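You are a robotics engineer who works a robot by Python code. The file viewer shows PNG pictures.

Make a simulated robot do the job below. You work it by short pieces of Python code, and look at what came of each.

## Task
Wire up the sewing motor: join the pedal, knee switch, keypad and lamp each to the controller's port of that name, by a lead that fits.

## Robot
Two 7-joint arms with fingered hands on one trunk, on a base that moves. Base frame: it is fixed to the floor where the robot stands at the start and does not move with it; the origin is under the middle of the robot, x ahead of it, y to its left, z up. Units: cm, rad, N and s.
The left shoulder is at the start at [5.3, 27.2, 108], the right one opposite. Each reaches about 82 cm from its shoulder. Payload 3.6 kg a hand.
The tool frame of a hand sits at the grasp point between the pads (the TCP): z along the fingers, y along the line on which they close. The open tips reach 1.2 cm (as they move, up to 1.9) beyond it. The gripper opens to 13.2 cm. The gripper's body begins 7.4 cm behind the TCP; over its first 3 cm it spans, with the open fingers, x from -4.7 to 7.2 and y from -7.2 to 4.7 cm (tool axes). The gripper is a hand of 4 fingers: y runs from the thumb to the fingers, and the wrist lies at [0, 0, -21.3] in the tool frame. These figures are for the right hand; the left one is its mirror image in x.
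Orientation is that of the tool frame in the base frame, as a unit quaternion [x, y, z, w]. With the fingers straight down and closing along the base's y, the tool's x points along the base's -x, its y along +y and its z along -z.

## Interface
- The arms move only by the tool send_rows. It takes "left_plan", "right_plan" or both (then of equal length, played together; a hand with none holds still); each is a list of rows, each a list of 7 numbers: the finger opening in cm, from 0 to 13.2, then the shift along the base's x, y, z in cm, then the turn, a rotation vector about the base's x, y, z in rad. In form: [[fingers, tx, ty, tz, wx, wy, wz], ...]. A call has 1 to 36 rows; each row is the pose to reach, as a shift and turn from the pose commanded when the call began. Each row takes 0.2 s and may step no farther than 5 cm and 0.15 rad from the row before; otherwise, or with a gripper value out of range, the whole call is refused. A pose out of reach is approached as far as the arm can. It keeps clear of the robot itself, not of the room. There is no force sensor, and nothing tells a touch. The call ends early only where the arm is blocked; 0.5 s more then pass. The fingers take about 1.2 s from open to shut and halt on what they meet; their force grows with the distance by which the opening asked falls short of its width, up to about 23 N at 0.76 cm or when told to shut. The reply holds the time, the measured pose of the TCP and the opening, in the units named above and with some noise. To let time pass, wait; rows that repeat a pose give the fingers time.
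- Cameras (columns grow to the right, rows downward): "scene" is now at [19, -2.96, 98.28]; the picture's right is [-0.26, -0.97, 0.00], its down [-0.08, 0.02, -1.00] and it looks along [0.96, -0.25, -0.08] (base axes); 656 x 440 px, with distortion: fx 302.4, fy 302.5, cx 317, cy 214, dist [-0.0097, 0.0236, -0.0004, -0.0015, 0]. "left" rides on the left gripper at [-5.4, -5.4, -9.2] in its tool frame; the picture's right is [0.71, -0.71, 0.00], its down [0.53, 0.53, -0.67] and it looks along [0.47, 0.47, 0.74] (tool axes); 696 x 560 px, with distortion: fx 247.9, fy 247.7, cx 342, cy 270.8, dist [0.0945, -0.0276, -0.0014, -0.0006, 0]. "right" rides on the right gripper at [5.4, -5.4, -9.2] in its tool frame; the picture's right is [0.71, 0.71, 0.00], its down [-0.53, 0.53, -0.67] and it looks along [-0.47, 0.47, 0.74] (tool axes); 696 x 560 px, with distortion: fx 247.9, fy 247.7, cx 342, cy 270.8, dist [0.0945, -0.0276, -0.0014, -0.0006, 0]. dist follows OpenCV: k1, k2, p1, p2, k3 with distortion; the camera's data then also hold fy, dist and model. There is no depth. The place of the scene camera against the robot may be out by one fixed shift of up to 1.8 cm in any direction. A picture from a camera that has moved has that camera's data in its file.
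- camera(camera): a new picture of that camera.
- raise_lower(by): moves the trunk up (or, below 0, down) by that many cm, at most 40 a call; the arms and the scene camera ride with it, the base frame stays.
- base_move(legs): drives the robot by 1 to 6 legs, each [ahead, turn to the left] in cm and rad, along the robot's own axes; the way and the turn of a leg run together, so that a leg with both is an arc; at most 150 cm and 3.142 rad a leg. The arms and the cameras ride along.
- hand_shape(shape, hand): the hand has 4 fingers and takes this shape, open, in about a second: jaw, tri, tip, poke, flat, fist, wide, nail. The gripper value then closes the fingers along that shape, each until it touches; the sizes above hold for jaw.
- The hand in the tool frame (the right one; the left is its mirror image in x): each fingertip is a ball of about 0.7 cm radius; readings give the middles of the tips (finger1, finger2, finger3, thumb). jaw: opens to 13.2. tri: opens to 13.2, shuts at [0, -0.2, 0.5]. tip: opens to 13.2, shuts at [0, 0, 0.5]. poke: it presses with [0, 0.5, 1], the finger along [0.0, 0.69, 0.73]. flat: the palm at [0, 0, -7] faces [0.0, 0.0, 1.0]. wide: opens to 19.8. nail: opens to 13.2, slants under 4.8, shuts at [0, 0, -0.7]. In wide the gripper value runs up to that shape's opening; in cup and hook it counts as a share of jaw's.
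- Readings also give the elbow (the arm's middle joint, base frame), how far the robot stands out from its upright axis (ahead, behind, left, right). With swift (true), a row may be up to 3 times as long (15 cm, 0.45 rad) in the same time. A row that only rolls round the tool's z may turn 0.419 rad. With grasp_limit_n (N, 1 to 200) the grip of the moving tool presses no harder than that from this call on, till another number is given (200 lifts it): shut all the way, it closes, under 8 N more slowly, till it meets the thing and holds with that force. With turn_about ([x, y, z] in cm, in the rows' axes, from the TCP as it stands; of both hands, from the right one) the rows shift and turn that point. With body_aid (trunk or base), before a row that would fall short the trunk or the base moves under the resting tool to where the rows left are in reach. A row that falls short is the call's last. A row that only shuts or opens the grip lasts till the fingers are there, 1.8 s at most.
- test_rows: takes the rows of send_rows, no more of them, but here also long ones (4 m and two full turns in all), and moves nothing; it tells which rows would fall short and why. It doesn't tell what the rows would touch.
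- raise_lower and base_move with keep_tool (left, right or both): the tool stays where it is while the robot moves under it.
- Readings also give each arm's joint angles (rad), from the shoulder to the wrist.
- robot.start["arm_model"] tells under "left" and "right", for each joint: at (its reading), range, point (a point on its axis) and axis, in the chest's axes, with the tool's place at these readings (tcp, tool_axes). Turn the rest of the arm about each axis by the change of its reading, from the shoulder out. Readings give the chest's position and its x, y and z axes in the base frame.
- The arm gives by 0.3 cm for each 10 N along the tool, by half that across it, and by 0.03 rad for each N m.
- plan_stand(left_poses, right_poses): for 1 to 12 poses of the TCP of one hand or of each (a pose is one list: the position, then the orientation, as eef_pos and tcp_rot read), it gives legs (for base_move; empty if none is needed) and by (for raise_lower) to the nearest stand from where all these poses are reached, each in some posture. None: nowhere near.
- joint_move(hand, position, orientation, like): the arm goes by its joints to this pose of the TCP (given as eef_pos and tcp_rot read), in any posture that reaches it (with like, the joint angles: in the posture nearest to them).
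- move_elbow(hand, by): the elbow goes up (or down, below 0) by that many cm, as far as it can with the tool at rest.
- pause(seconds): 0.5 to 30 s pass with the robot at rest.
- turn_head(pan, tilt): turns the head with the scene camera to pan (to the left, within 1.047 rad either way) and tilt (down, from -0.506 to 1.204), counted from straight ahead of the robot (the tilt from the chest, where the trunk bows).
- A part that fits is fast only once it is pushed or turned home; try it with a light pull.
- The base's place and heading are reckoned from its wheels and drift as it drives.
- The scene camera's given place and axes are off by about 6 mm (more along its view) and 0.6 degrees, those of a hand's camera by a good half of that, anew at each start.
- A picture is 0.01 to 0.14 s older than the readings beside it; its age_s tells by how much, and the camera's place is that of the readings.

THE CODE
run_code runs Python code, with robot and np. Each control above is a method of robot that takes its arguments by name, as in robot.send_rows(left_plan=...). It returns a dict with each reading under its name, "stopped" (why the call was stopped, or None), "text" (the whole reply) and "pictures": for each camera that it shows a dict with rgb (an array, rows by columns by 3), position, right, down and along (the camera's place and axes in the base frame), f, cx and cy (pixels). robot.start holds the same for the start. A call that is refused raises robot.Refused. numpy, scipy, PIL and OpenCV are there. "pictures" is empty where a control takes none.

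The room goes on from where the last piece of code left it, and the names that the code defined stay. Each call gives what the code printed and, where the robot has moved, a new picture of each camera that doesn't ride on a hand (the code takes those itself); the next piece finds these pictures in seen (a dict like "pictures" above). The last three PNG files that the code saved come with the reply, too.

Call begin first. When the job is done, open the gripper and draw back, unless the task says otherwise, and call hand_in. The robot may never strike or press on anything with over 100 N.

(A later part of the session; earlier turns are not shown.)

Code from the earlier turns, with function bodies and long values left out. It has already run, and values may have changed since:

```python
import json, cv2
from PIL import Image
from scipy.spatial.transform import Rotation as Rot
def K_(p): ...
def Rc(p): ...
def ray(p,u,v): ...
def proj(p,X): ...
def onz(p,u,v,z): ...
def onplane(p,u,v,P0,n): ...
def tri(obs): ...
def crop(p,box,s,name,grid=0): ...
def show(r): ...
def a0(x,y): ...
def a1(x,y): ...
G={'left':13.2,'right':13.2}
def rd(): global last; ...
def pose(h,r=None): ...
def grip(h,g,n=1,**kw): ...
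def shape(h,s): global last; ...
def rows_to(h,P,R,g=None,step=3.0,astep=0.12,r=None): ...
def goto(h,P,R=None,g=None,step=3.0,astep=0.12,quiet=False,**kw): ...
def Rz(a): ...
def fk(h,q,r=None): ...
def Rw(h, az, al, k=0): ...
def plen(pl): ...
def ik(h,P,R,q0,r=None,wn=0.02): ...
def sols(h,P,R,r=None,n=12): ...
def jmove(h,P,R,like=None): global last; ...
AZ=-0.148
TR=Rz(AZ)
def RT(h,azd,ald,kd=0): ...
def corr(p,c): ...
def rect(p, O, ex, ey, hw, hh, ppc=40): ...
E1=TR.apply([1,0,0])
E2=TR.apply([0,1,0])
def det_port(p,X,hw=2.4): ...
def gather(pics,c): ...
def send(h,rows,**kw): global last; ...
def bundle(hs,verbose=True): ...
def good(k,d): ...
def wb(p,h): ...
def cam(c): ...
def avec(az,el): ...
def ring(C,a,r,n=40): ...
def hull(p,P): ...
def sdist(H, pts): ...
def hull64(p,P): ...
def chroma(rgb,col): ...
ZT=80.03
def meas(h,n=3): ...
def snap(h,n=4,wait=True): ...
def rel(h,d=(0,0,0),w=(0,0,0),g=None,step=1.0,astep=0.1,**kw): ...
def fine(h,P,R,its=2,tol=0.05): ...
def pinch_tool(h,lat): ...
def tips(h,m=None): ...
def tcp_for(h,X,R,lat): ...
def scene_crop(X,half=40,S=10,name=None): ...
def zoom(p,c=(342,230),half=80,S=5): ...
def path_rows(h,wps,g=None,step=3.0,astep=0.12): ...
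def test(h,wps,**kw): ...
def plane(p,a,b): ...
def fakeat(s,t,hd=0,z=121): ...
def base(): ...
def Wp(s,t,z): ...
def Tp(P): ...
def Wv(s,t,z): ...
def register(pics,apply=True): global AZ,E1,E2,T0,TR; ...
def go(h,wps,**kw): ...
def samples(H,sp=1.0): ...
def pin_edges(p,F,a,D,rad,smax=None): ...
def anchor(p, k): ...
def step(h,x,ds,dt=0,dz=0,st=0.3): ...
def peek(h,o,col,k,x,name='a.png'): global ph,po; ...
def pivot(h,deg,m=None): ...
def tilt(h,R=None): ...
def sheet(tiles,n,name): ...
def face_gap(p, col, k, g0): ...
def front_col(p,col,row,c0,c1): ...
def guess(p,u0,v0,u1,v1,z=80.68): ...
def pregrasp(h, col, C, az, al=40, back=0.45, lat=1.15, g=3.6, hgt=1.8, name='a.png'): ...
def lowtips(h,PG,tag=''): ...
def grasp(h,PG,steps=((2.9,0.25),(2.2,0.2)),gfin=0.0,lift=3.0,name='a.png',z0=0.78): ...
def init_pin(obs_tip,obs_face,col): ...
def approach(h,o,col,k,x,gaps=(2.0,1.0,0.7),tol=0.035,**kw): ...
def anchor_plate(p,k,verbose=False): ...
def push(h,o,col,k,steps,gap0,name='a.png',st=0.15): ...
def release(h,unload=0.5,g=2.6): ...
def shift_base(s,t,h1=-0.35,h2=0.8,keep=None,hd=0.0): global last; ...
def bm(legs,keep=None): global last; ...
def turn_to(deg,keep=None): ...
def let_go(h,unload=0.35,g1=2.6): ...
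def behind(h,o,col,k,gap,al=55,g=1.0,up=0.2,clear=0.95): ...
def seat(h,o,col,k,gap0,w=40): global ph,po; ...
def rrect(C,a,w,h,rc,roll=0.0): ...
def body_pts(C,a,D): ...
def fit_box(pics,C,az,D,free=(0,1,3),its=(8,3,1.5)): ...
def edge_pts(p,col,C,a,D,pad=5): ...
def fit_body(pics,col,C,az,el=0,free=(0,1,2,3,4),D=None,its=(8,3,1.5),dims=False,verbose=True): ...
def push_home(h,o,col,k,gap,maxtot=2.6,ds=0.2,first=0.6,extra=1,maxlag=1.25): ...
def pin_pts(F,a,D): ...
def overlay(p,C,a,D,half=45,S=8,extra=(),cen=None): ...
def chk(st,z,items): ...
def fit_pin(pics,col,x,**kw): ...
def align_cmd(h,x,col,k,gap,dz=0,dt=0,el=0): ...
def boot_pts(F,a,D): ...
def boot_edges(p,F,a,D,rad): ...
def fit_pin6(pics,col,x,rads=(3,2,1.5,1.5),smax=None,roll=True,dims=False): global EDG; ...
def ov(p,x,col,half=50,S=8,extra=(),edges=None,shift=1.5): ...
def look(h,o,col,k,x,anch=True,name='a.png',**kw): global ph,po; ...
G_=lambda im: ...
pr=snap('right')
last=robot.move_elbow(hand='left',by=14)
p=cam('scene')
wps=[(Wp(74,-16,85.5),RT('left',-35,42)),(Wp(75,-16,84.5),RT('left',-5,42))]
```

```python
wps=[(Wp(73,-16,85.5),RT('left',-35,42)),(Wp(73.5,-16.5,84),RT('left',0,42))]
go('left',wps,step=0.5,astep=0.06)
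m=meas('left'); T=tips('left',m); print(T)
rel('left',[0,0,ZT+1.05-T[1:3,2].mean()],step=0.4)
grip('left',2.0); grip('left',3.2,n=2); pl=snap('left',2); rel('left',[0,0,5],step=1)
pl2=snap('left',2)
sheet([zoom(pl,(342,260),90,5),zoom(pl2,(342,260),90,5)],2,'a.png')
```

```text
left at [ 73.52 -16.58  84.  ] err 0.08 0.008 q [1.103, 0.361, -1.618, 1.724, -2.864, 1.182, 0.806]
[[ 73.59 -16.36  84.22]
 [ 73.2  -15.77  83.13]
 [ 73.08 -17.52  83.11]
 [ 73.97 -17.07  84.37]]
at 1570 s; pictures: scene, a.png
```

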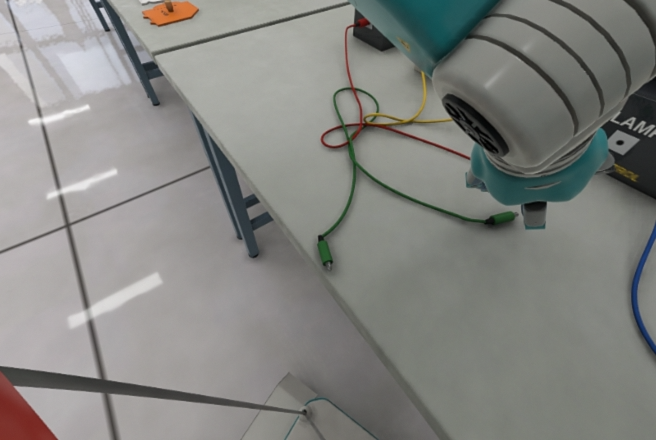

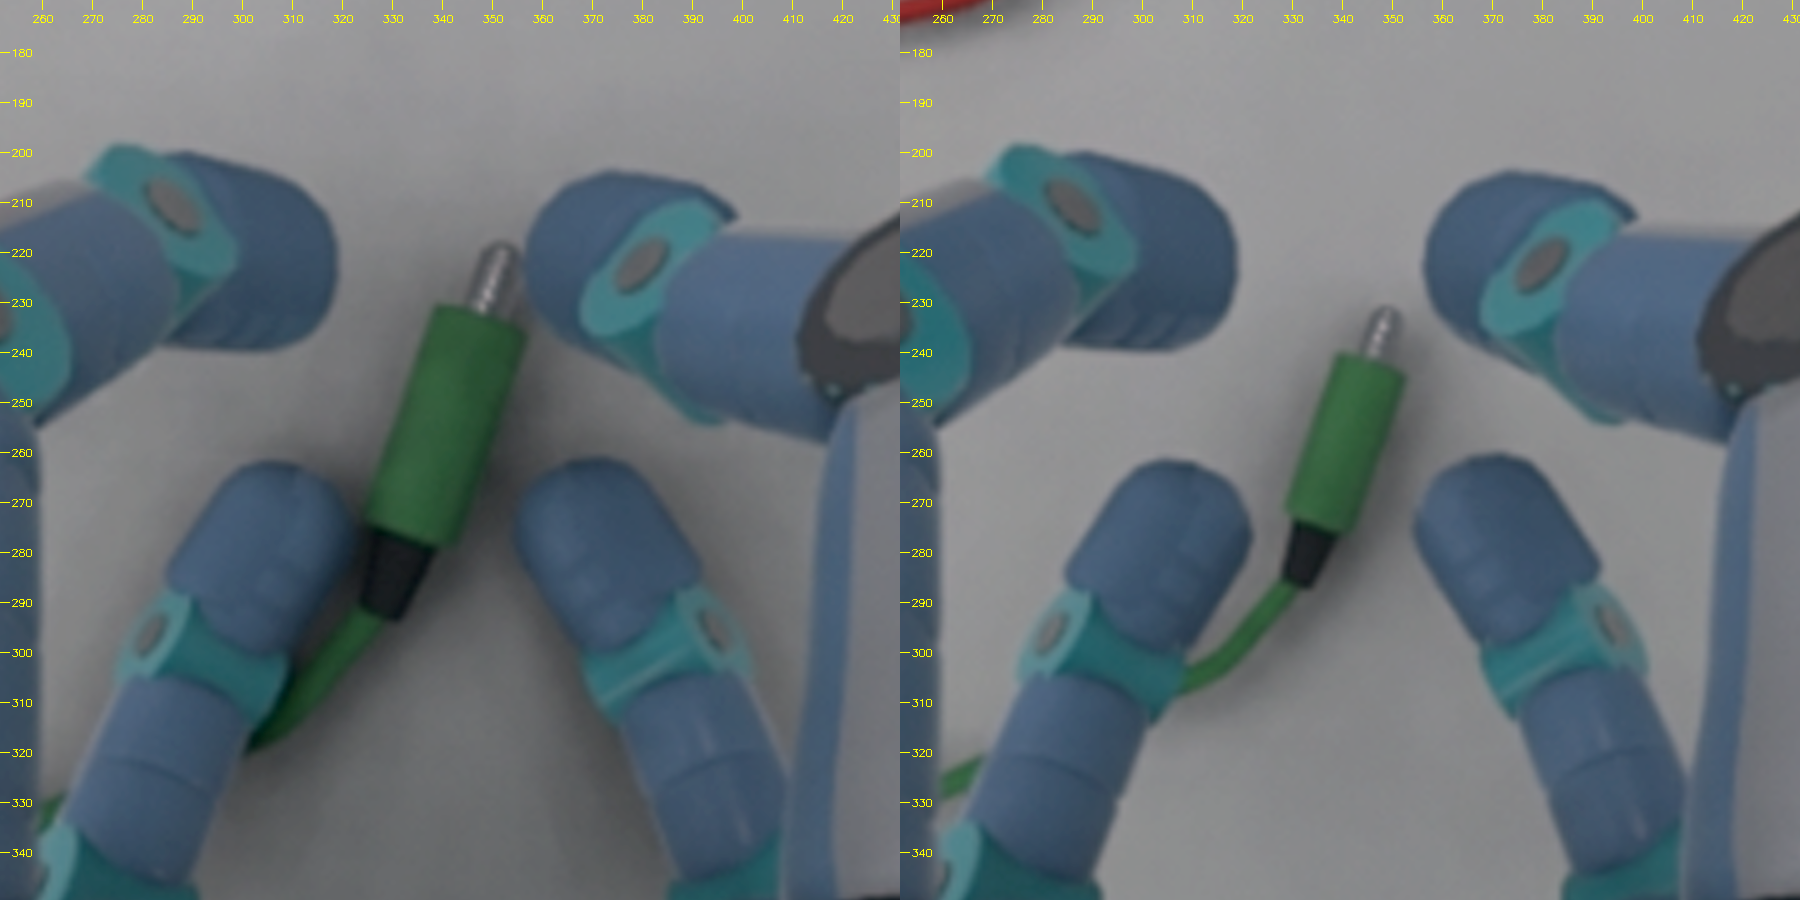

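```python
CA,azA=guess(pl2,335,275,346,242,z=80.8); xA=fit_body([pl2],'green',np.r_[CA[:2],ZT+0.55],azA,free=(0,1,3))
go('left',[(Wp(72,-8,93),RT('left',-40,42)),(Wp(70,11,91),RT('left',-85,42))],g=12,step=2.5)
pb_=snap('left')
im=G_(rect(pb_,Wp(72,8,80.3),-E2,-E1,12,11,50)[0])
for s_ in range(62,84,2): cv2.putText(im,str(s_),(2,int((83-s_)*50)+4),0,0.5,(255,255,0))
for t_ in range(-2,20,2): cv2.putText(im,str(t_),(int((20-t_)*50)-6,14),0,0.5,(255,255,0))
Image.fromarray(im).save('a.png')
Rk=Rw('right',xA[3],np.radians(42)); Pk=tcp_for('right',xA[:3]+[0,0,0.2],Rk,1.05)
test('right',[(Pk+[0,0,6],Rk),(Pk,Rk)])
```

```text
fit [73.702, -16.597, 80.58] az -19.59 el 0.0 L,r [2.6, 0.55] rms 0.23 [174]
left at [69.97 11.19 91.03] err 0.19 0.006 q [1.621, 0.712, -2.58, 1.051, -2.794, -1.117, 0.014]
11 rows: every row is in reach
right fingertips at the last pose, as now bent (base frame): [[70.9, -31.3, 82.6], [68.8, -30.0, 80.3], [70.5, -27.1, 80.3], [72.6, -28.4, 82.6]]
at 1574 s; pictures: scene, a.png
```

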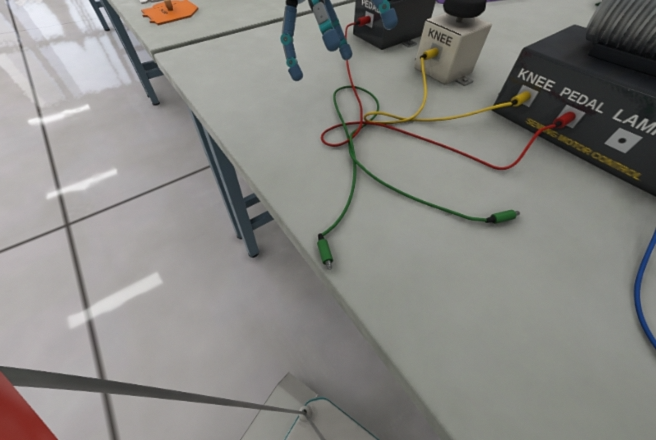

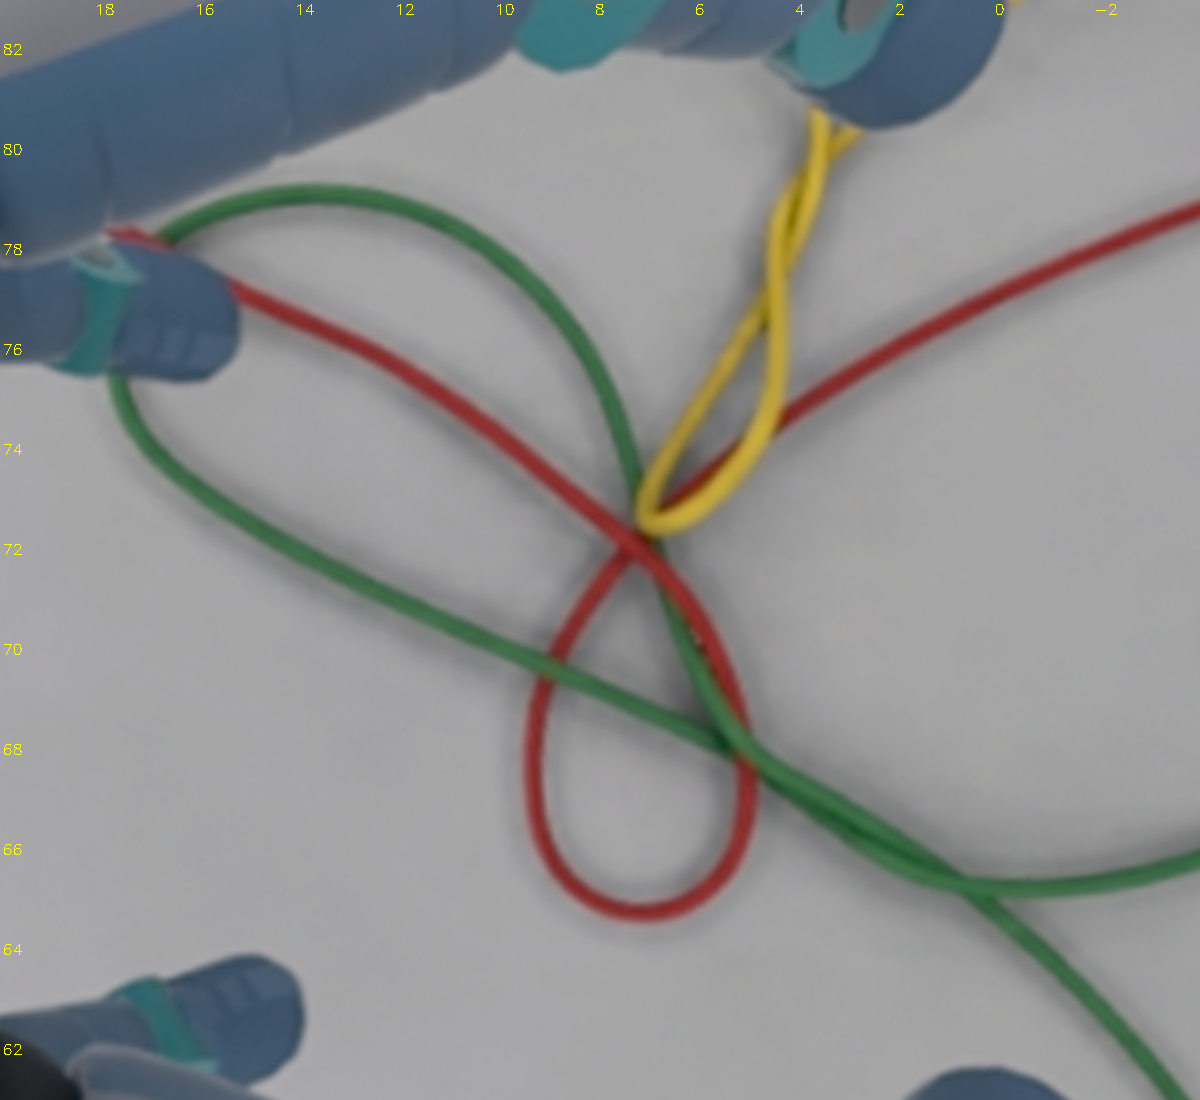

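```python
go('right',[(Pk+[0,0,7],Rk)],g=3.4,step=2)
print(Tp(last['right_elbow']))
last=robot.move_elbow(hand='right',by=8); print(last['right_joint angles'],Tp(last['right_elbow']))
PG=pregrasp('right','green',xA[:3],xA[3],al=42,back=0.85,lat=1.05,g=3.4,name='b.png')
```

```text
right at [ 74.11 -16.77  89.02] err 0.17 0.008 q [1.173, 0.033, -1.408, 1.356, -2.592, 1.906, 1.419]
[ 67.63 -39.6  109.79]
[1.48, 0.033, -1.745, 1.36, -2.157, 1.667, 1.669] [ 69.22 -36.36 117.91]
right at [ 73.72 -16.62  84.02] err 0.21 0.006 q [1.389, -0.038, -1.808, 1.227, -2.21, 1.59, 1.662]
fine right residual [-0.01 -0.    0.05] [0.001, 0.006, -0.002]
fit [73.693, -16.638, 80.58] az -19.66 el 0.0 L,r [2.6, 0.55] rms 0.26 [244]
fine right residual [ 0.04 -0.04  0.02] [-0.006, -0.001, -0.004]
fit [73.702, -16.618, 80.58] az -19.44 el 0.0 L,r [2.6, 0.55] rms 0.33 [244]
low tips: along -0.96 lateral 0.01 z [1.99 2.08] q [1.382, -0.042, -1.813, 1.225, -2.218, 1.583, 1.672]
at 1589 s; pictures: scene, b.png
```

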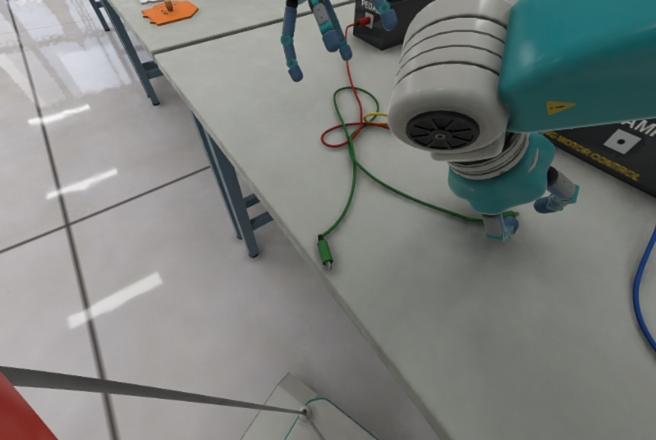

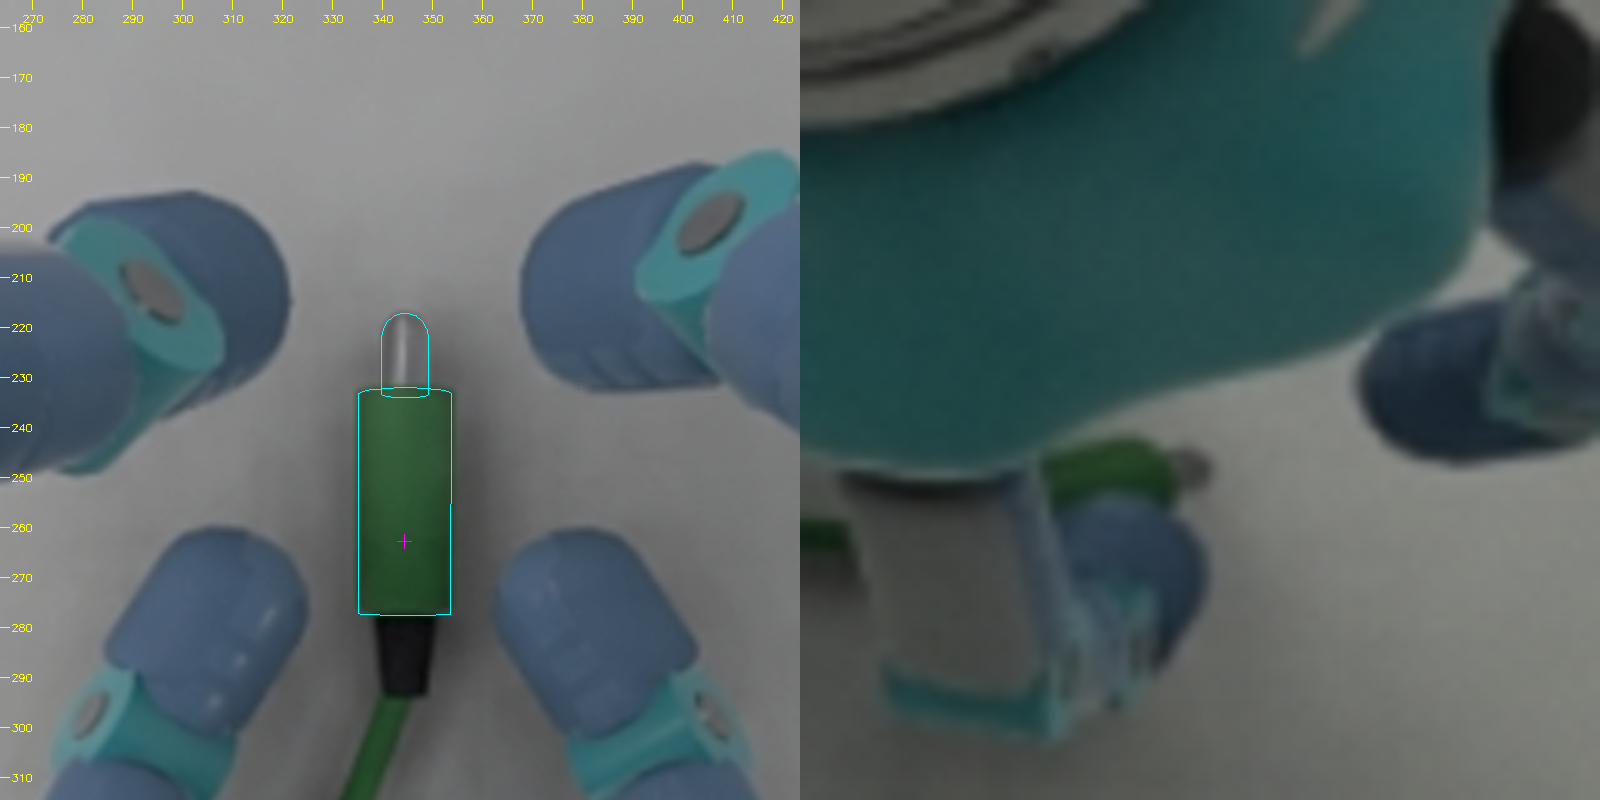

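```python
grasp('right',PG,steps=((2.7,0.22),(2.1,0.17),(1.3,0.05)),gfin=0.6,z0=0.8,lift=3.0,name='b.png')
go('right',[(Wp(70,-15,85),RT('right',25,42))],step=0.7,astep=0.07)
rel('left',[0,0,8],step=2,g=4)
last=robot.hand_shape(shape='poke',hand='left'); G['left']=last['left_finger_gap']; print(last['left_fingertips'],last['left_finger_gap'],last['left_joint angles'])
def Rpoke(azd,ald):
    # tool y (the way the finger leans) points along az; al tilts the tool so that the finger stands steeper
    a=AZ+np.radians(azd); y=np.array([np.cos(a),np.sin(a),0]); z=np.array([0,0,-1.]); R0=Rot.from_matrix(np.c_[np.cross(y,z),y,z])
    return Rot.from_rotvec(-np.cross(y,z)*np.radians(ald)*-1)*R0
for al in (0,20): print(TR.inv().apply(Rpoke(100,al).apply([[0,0.69,0.73],[0,0,1]])))
for azd in (100,60,140):
  for P in ((74.3,14.5,82),(66,33,82)):
    print(azd,P,[(np.round(q,2).tolist(),round(float(m),2)) for q,m,el in sols('left',Wp(*P),Rpoke(azd,20),n=10)[:2]])
pl=snap('left',1); sheet([pl['rgb']],1,'a.png')
```

```text
down low tips: along -0.88 lateral 0.06 z [0.69 0.79] half span 1.69 gap 3.42 [ 2.36  0.03  0.46 -0.02  2.4   0.58 -2.37 -0.02  0.52 -0.02 -2.44  0.47]
2.7 low tips: along -0.7 lateral -0.0 z [0.61 0.67] half span 1.43 gap 2.59 [ 1.99  0.05  0.55 -0.03  2.04  0.56 -2.01 -0.02  0.55  0.01 -2.    0.46]
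2.1 low tips: along -0.56 lateral -0.05 z [0.7  0.74] half span 1.22 gap 2.05 [ 1.65  0.06  0.48 -0.01  1.73  0.59 -1.72 -0.02  0.58 -0.09 -1.74  0.51]
1.3 low tips: along -0.44 lateral 0.02 z [1.15 0.95] half span 0.88 gap 1.75 [ 0.44 -0.02 -0.07  0.    1.14  0.32 -1.38  0.04  0.42 -0.02 -0.67  0.07]
shut low tips: along -0.44 lateral 0.02 z [1.15 0.95] half span 0.88 gap 1.75 [ 0.32  0.01 -0.19  0.    1.14  0.32 -1.38  0.04  0.42 -0.02 -0.67  0.07]
lifted low tips: along -0.37 lateral 0.14 z [4.2 4. ] half span 0.88 gap 1.75 [ 0.32  0.01 -0.19  0.    1.14  0.32 -1.38  0.04  0.42 -0.02 -0.67  0.07]
right at [ 69.92 -14.88  84.92] err 0.17 0.004 q [1.51, 0.129, -1.979, 1.717, -2.545, 1.3, 1.477]
!! left hand out of reach, approached as far as the arm can: row 4 (row 4: joint 3, 5 at its end (1 is at the shoulder); short by 1.2 cm and 0.017 rad)
[[-1.71, 0.03, -2.37], [-0.02, 1.7, -2.48], [1.78, 0.02, -2.58], [-0.01, 0.09, 0.55]] 0.0 [1.77, 0.792, -2.58, 1.155, -2.841, -1.152, 0.091]
[[-0.12  0.68 -0.73]
 [ 0.    0.   -1.  ]]
[[-0.07  0.39 -0.92]
 [ 0.06 -0.34 -0.94]]
100 (74.3, 14.5, 82) [([1.1, 0.62, -1.32, 0.68, -1.25, 1.19, -1.65], 0.64), ([1.01, 0.58, -1.0, 0.67, 1.6, -1.29, 1.51], 0.64)]
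100 (66, 33, 82) []
60 (74.3, 14.5, 82) []
60 (66, 33, 82) []
140 (74.3, 14.5, 82) [([1.02, 0.81, -1.32, 1.12, -1.5, 0.88, -0.67], 1.08), ([0.67, 0.48, -0.35, 1.1, 0.9, -1.38, 2.31], 0.63)]
140 (66, 33, 82) [([0.92, 0.92, -1.18, 0.65, -1.19, 1.06, -1.36], 0.62), ([0.86, 0.88, -0.95, 0.65, 1.76, -1.13, 1.8], 0.61)]
at 1621 s; pictures: scene, b.png, a.png
```

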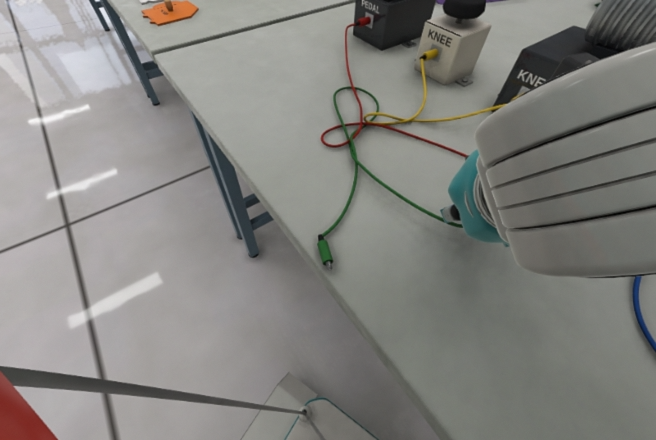

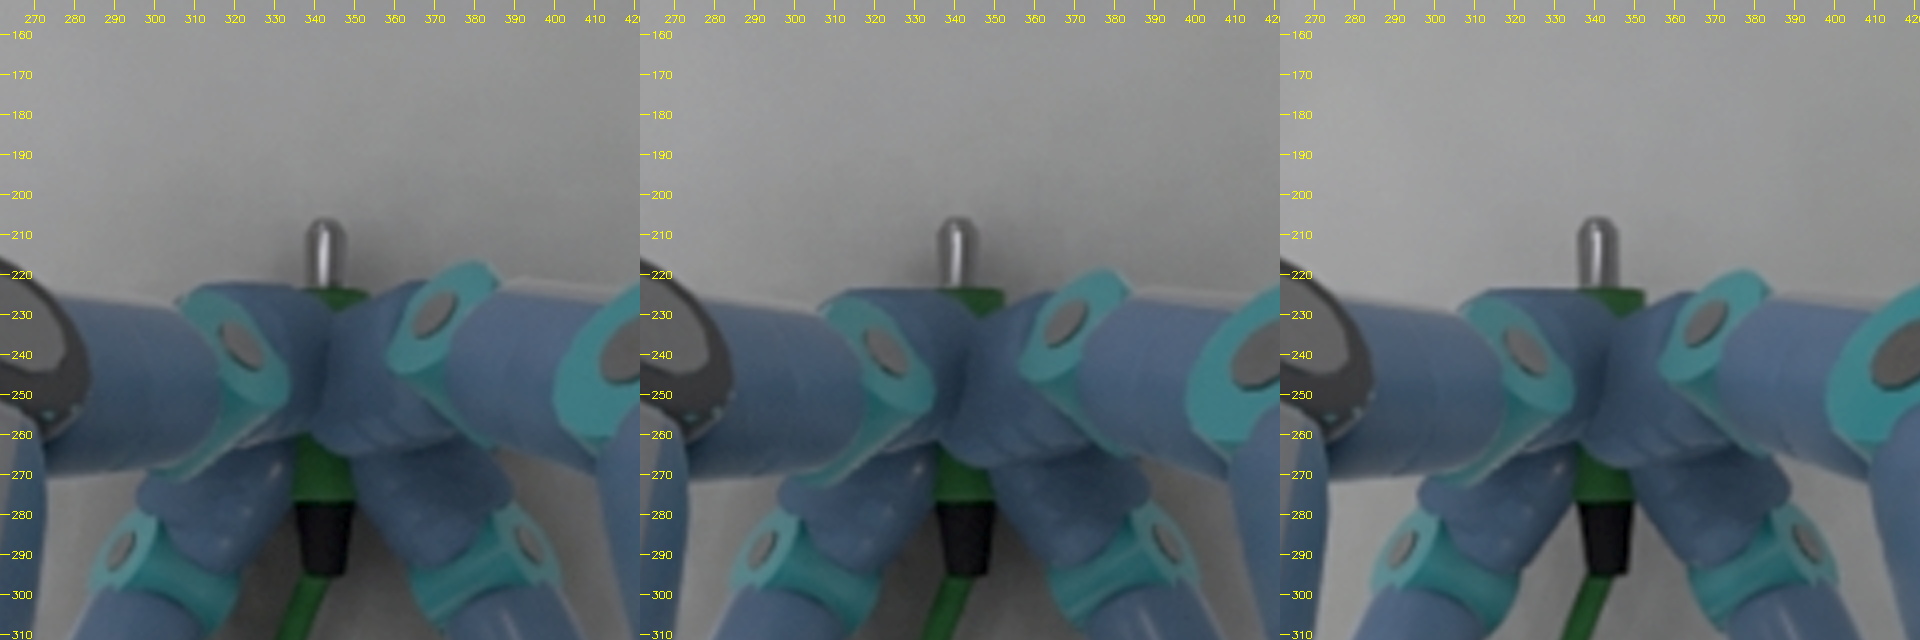

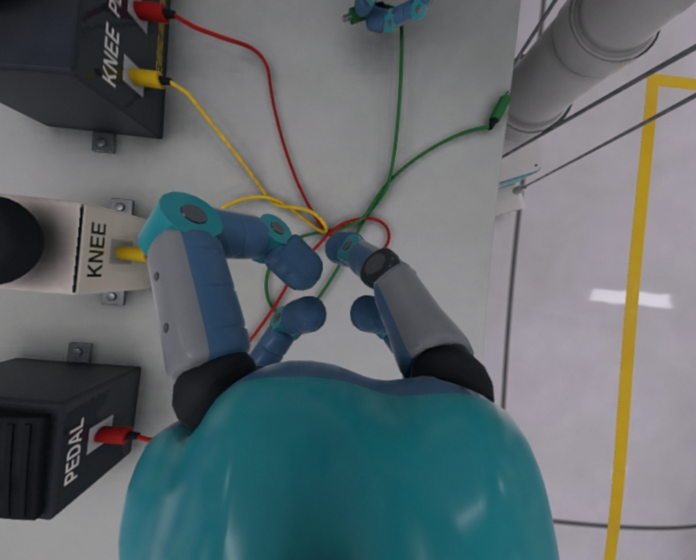

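```python
last=robot.raise_lower(by=8,keep_tool='right'); print(last['stopped'],Tp(last['left_eef_pos']),Tp(last['right_eef_pos']))
Rp=Rpoke(125,5)
so=sols('left',Wp(68,14,104),Rp,n=12); print([(np.round(q,2).tolist(),round(float(m),2)) for q,m,el in so])
jmove('left',Wp(68,14,104),Rp,like=[1.02,0.81,-1.0,1.3,-1.5,1.0,-0.67])
last=robot.raise_lower(by=-10,keep_tool='right'); print(last['stopped'],Tp(last['left_eef_pos']),Tp(last['right_eef_pos']))
test('left',[(Wp(74.3,14.3,86),Rp),(Wp(74.3,14.3,81.3),Rp),(Wp(66,32,81.3),Rp)])
go('left',[(Wp(74.3,14.3,85),Rp)],step=2)
pl=snap('left',2); m=meas('left'); T=tips('left',m); print(T)
im=pl['rgb'].copy(); u,v=proj(pl,Wp(T[3][0],T[3][1],80.3)); cv2.drawMarker(im,(int(u),int(v)),(255,0,255),cv2.MARKER_CROSS,10,1)
Image.fromarray(G_(im)).resize((1392,1120),Image.BICUBIC).save('a.png')
```

```text
None [ 70.12  11.14 105.78] [ 70.01 -15.04  84.78]
[([1.35, 1.07, -1.49, 1.57, -1.47, 1.21, -0.58], 0.8), ([1.02, 0.98, -0.97, 1.57, 1.41, -1.51, 2.56], 0.45), ([1.31, 1.07, -1.43, 1.57, 1.65, -1.24, 2.57], 0.43), ([1.86, -0.27, 2.32, 1.56, 1.56, 1.28, -2.26], 0.13)]
left None [70.12, 2.25, 104.13] [1.215, 1.047, -1.293, 1.564, -1.566, 1.314, -0.576] [43.93, 17.05, 130.87]
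None [68.02 14.   94.08] [ 69.93 -15.06  84.89]
13 rows: every row is in reach
left fingertips at the last pose, as now bent (base frame): [[73.0, 21.3, 83.9], [70.4, 22.3, 83.7], [69.5, 19.7, 83.9], [71.3, 20.3, 80.7]]
left at [74.37 14.31 84.95] err 0.09 0.005 q [1.11, 0.73, -1.208, 1.094, -1.702, 1.276, -0.777]
[[75.89 15.62 87.58]
 [73.13 16.16 87.36]
 [72.76 13.39 87.53]
 [74.42 14.23 84.36]]
at 1639 s; pictures: scene, a.png
```

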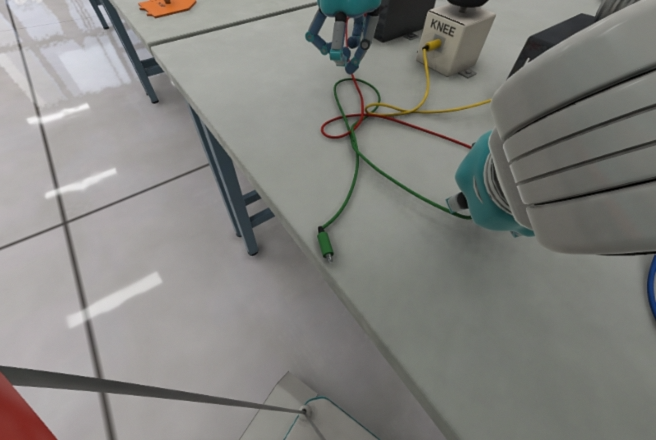

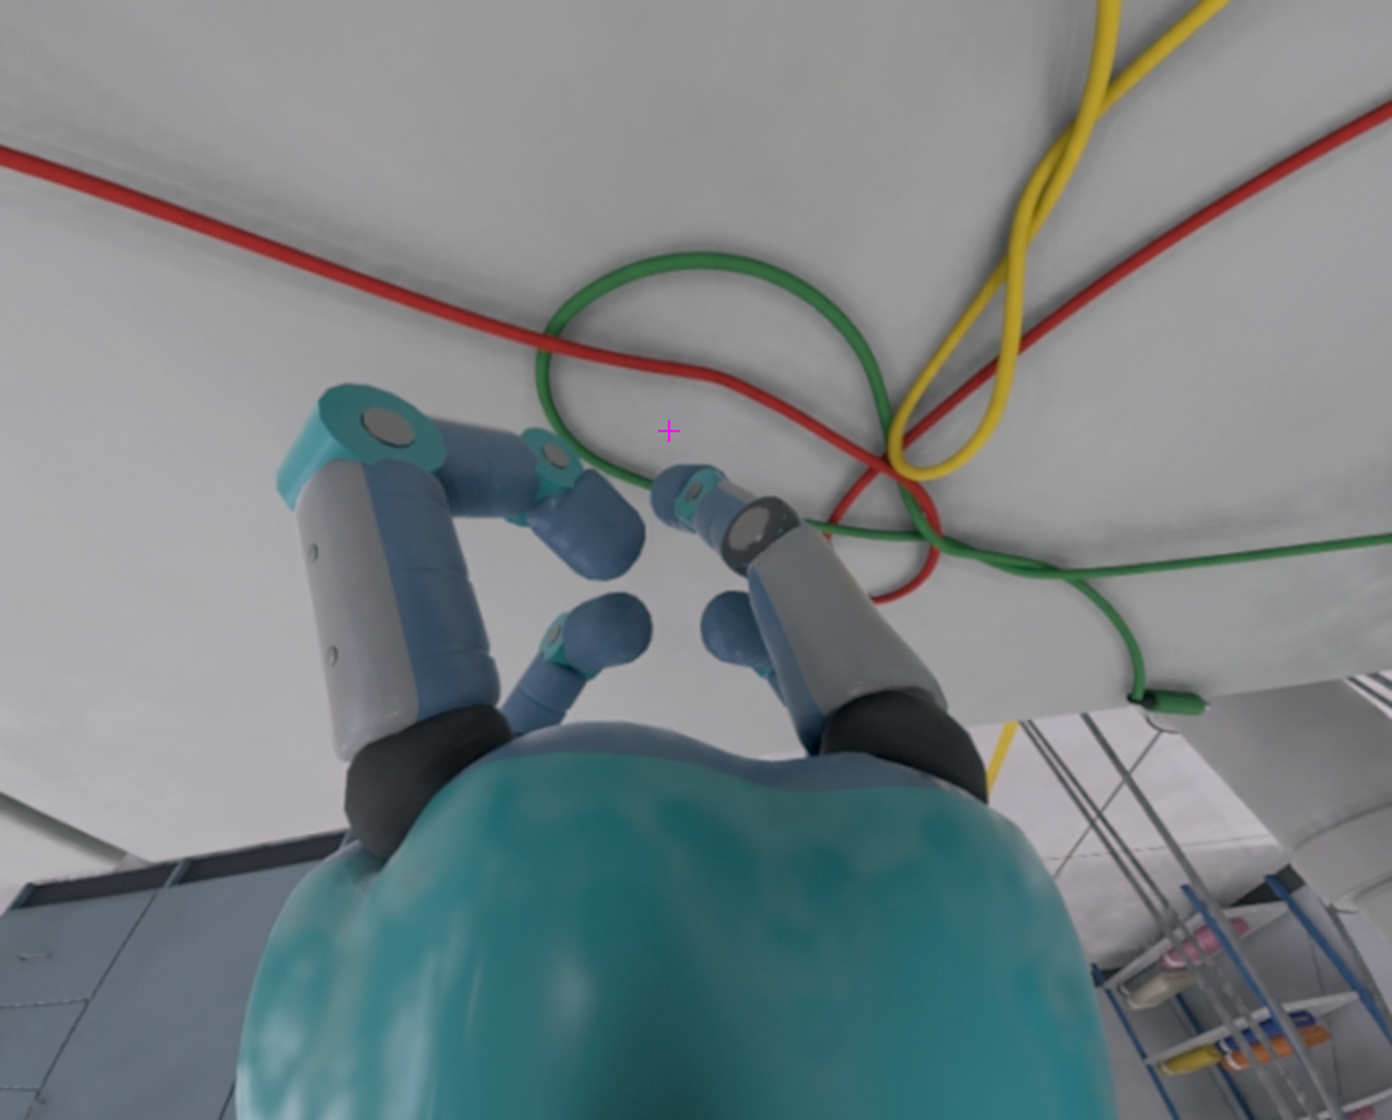

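```python
rel('left',[0,0,ZT+1.3-T[3][2]],step=0.8); T=tips('left'); rel('left',[0,0,ZT+0.66-T[3][2]],step=0.25); print(tips('left')[3])
go('right',[(Wp(68,-7,84.5),RT('right',35,42))],step=0.8)
rel('left',Wv(-3.5,6.5,0),step=0.5); print(tips('left')[3])
pl=snap('left',1); p=cam('scene')
sheet([G_(pl['rgb'][:440]),cv2.resize(zoom(p,(330,150),110,4),(440,440))],2,'a.png')
```

```text
[74.34 14.16 80.82]
right at [68.23 -6.94 84.44] err 0.25 0.007 q [1.576, -0.016, -1.941, 1.511, -2.482, 1.14, 1.299]
[70.87 20.78 80.84]
at 1657 s; pictures: scene, a.png
```

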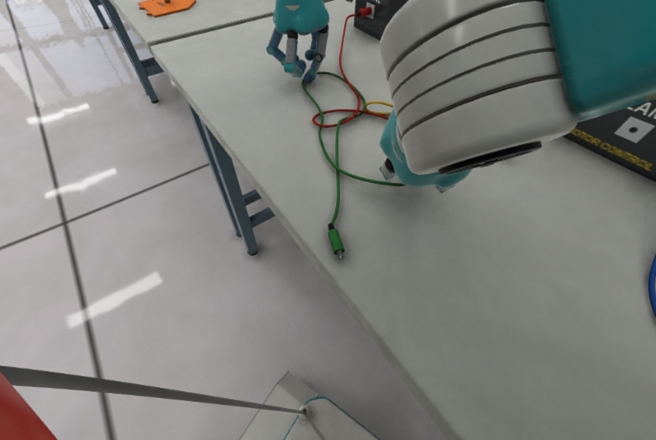

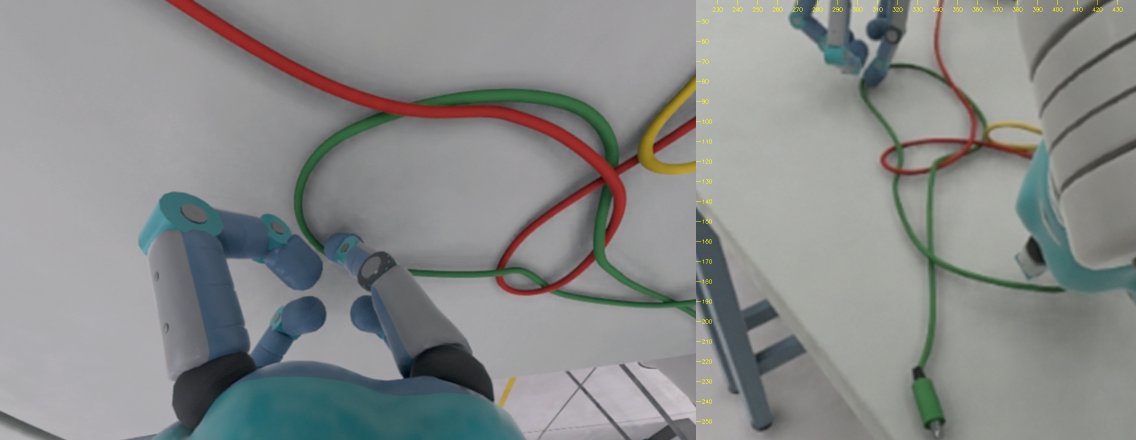

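```python
go('right',[(Wp(66,-3,84.5),RT('right',55,42))],step=0.8,astep=0.07)
rel('left',Wv(-0.5,8,-0.05),step=0.5); print(tips('left')[3])
def views(c=None,half=110):
    global pl,pr,p
    pl=snap('left',1); pr=snap('right',1,wait=False); p=cam('scene')
    sheet([G_(pl['rgb']),G_(pr['rgb'])],2,'a.png'); sheet([zoom(p,c or (320,150),half,4)],1,'b.png')
views()
```

```text
right at [65.94 -3.17 84.49] err 0.18 0.009 q [1.599, -0.01, -1.97, 1.482, -2.578, 0.866, 1.096]
[70.37 28.61 80.83]
at 1668 s; pictures: scene, a.png, b.png
```

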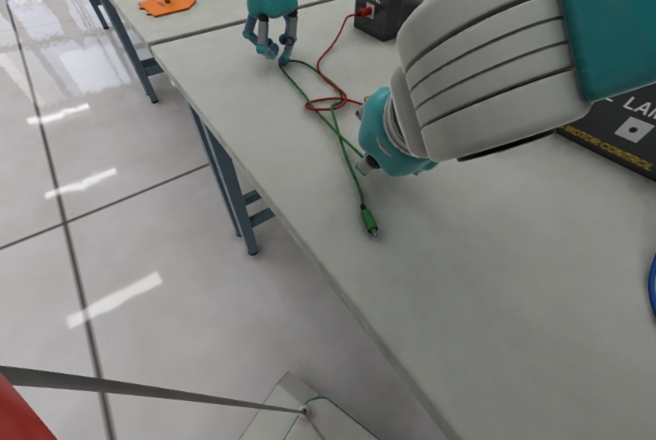

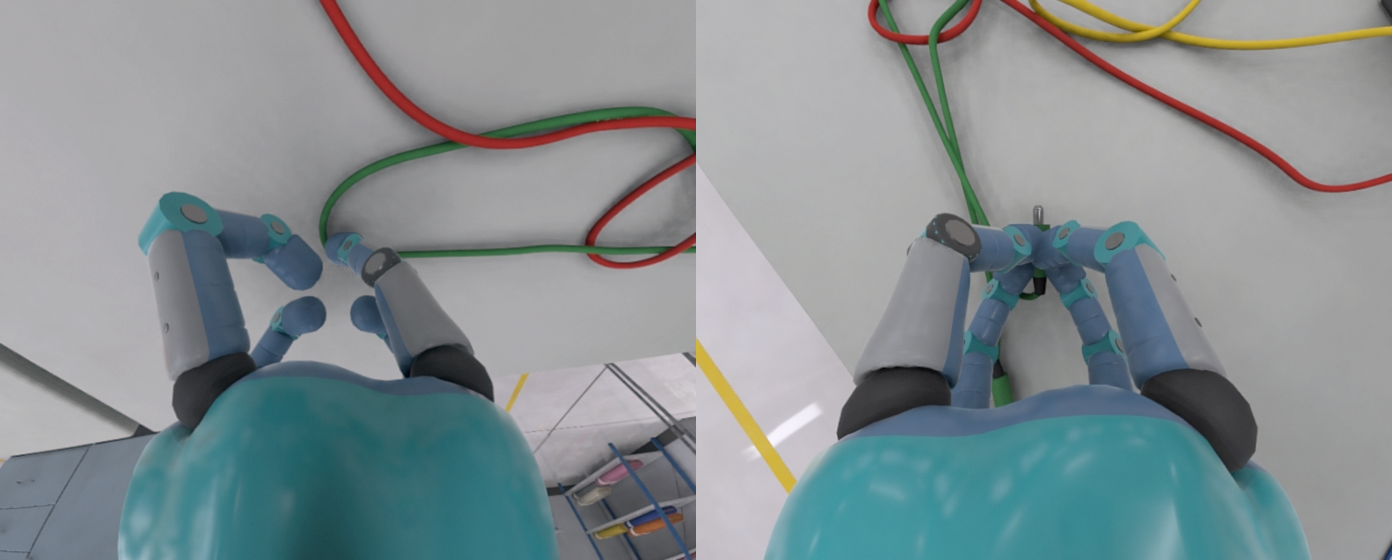

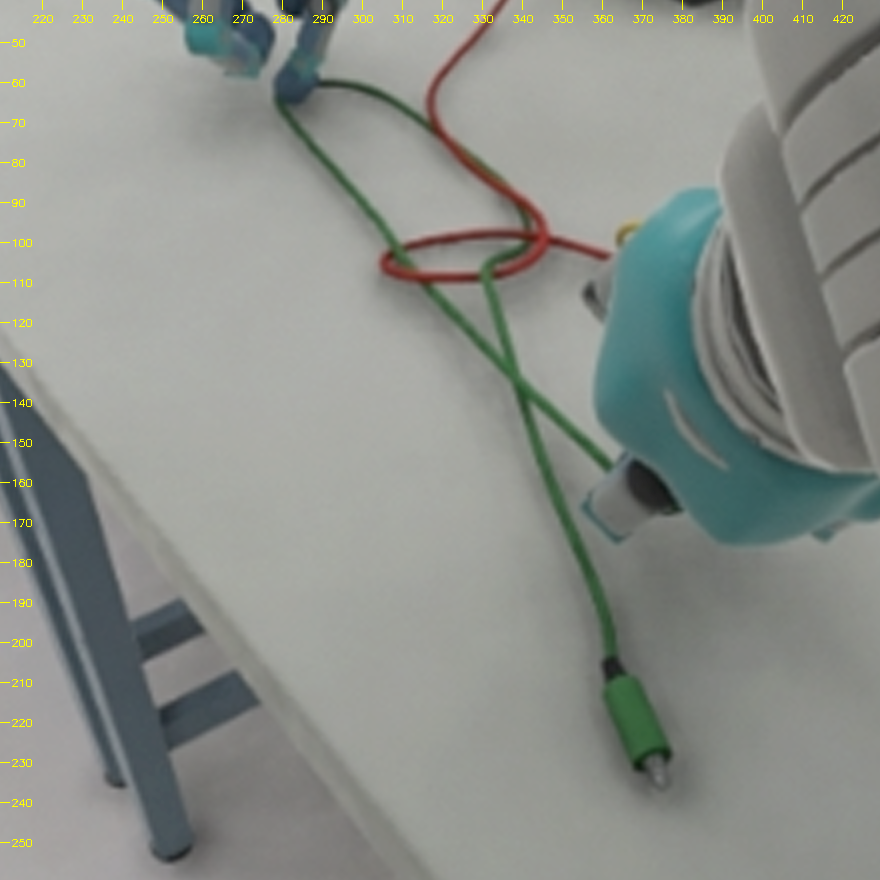

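```python
wps=[(Wp(61.5,0.5,84),RT('right',58,42))]
test('right',wps); go('right',wps,step=0.6)
T=tips('right'); rel('right',[0,0,ZT+1.1-T[1:3,2].mean()],step=0.4)
grip('right',2.0); grip('right',3.2,n=2); rel('right',Wv(0,-1,5),step=1)
test('left',[(pose('left')[0]+Wv(-1,8,0),pose('left')[1])])
views()
```

```text
2 rows: every row is in reach
right fingertips at the last pose, as now bent (base frame): [[61.3, -9.8, 84.2], [61.6, -10.5, 83.1], [60.3, -9.4, 83.1], [61.1, -9.0, 84.3]]
right at [61.49  0.52 83.96] err 0.05 0.004 q [1.414, -0.112, -1.787, 1.34, -2.606, 0.958, 0.833]
3 rows: left hand would fall short: row 2, 3 (row 2: the arm is stretched; short by 2.7 cm and 0.0 rad; the last pose is in reach with the trunk moved by -10.0 cm; with body_aid the robot looks for a place from which the rows are in reach)
left fingertips at the last pose, as now bent (base frame): [[77.2, 25.5, 83.8], [74.5, 26.4, 83.7], [73.6, 23.8, 83.8], [75.5, 24.4, 80.7]]
at 1682 s; pictures: scene, a.png, b.png
```

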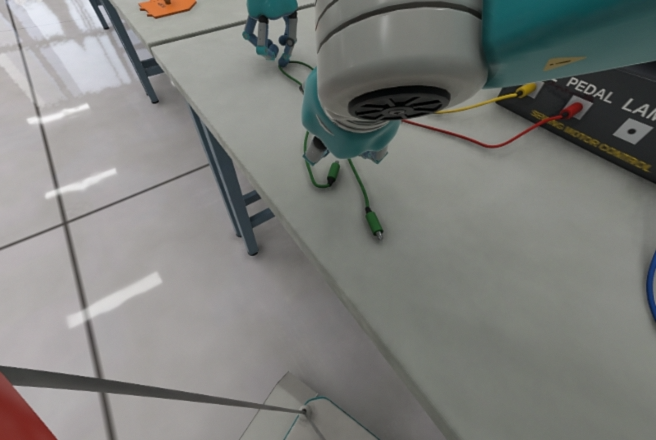

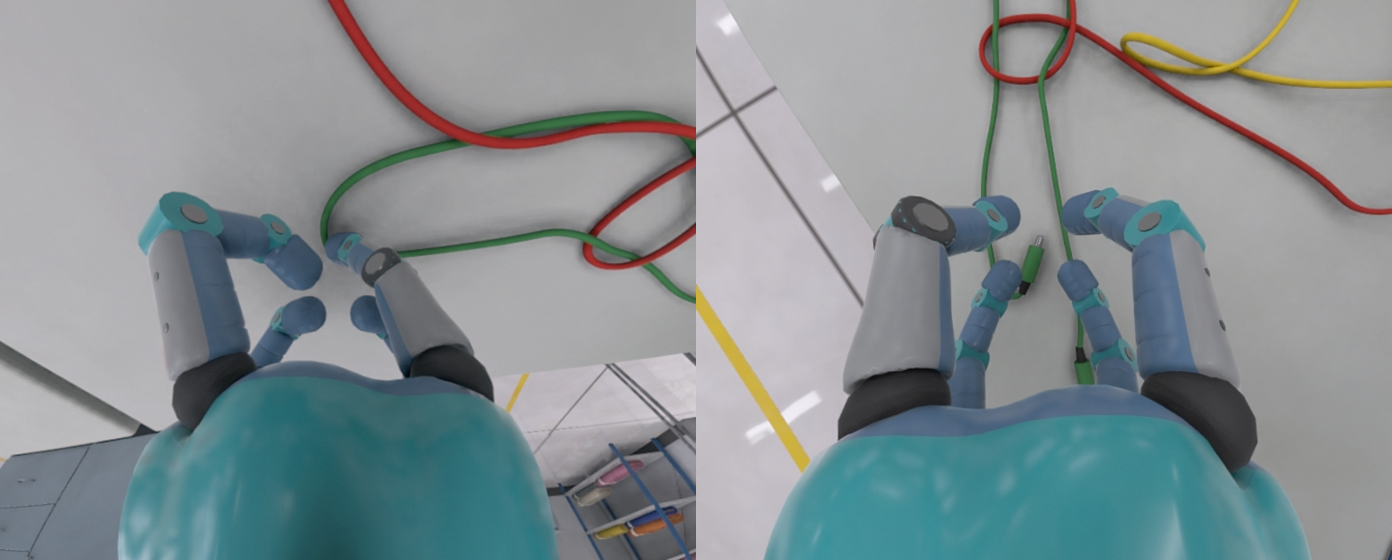

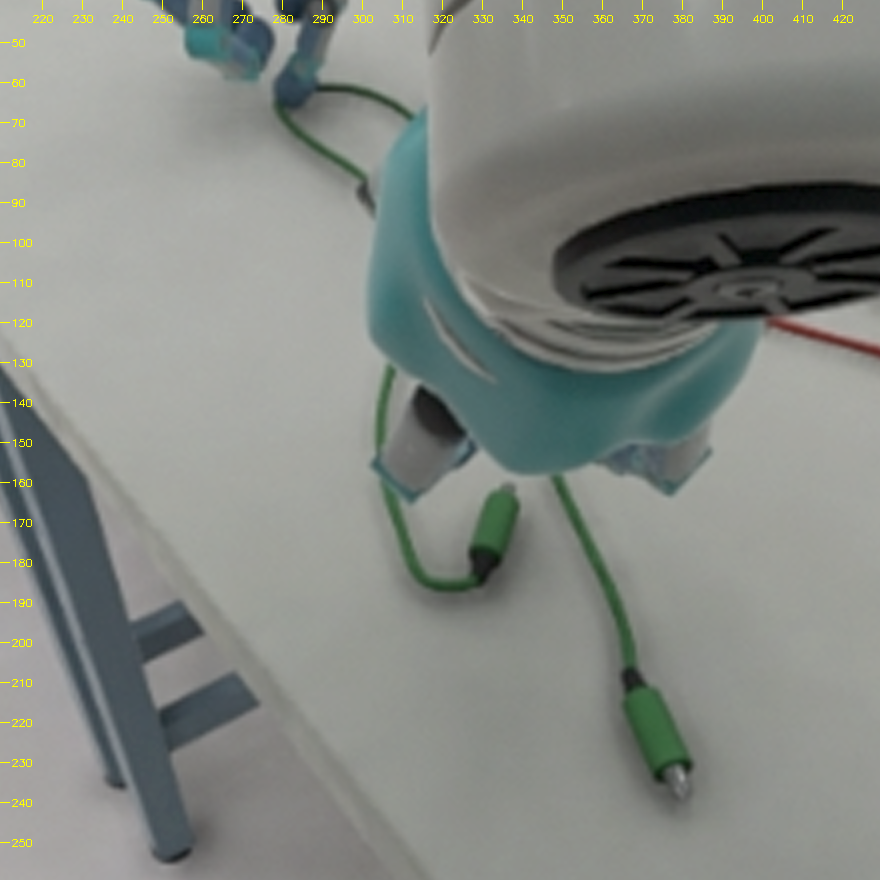

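```python
rel('left',Wv(0.3,-0.6,0),step=0.3); rel('left',[0,0,5],step=1)
go('left',[(Wp(66,20,95),Rp),(Wp(62,8,100),Rp)],step=3) if False else None
go('right',[(Wp(66,-10,97),RT('right',55,42)),(Wp(76,-25,100),RT('right',45,38))],step=3)
go('left',[(Wp(66,20,95),Rp),(Wp(62,8,100),Rp)],step=3)
print(last['stands out'],Tp(last['right_elbow']))
turn_to(-35); bm([[-17,0]]); turn_to(45); print(base())
```

```text
right at [ 76.14 -25.1   99.78] err 0.28 0.008 q [1.515, 0.916, -1.593, 2.262, -2.374, 1.115, 0.714]
left at [61.86  8.03 99.96] err 0.15 0.006 q [1.162, 1.162, -1.073, 1.981, -1.585, 1.487, -0.267]
[51.5, 26.1, 57.6, 50.1] [ 76.3  -60.1  125.59]
base [ 34.01 -27.85] -35.0 None [] L [ 83.42 -31.1  100.01] R [ 63.8  -61.45  99.74]
base [ 19.4  -18.34] -35.4 None [] L [ 69.43 -21.95 100.04] R [ 49.56 -52.25  99.67]
base [ 24.27 -22.95] 43.9 None [] L [36.72 25.6  99.98] R [62.86  0.51 99.67]
(array([ 24.27, -22.95]), np.float64(43.90567886507844))
at 1700 s; pictures: scene
```

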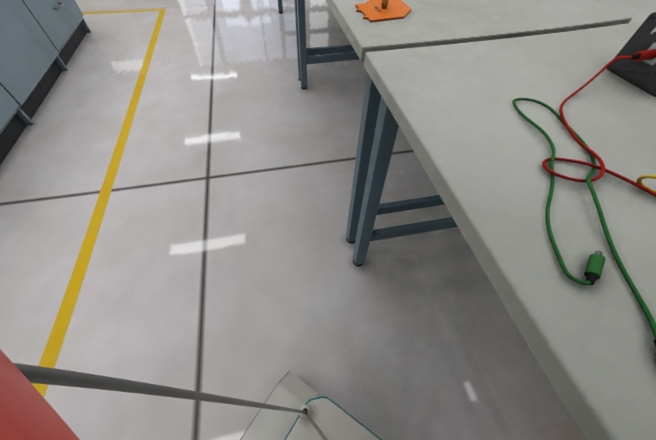

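```python
bm([[10,0]]); turn_to(14)
last=robot.turn_head(pan=0.35,tilt=0.9)
pl=snap('left',2); pr=snap('right',2,wait=False); register([pl,pr]); print(base())
sheet([G_(pl['rgb']),G_(pr['rgb'])],2,'a.png')
```

```text
base [ 30.71 -15.71] 44.1 None [] L [43.39 32.81 99.94] R [69.5   7.73 99.74]
base [ 30.67 -13.17] 13.8 None [] L [66.03 22.27 99.84] R [ 75.93 -12.44  99.73]
too few ports 1
(array([ 30.65, -13.15]), np.float64(13.768098841197142))
at 1705 s; pictures: scene, a.png
```

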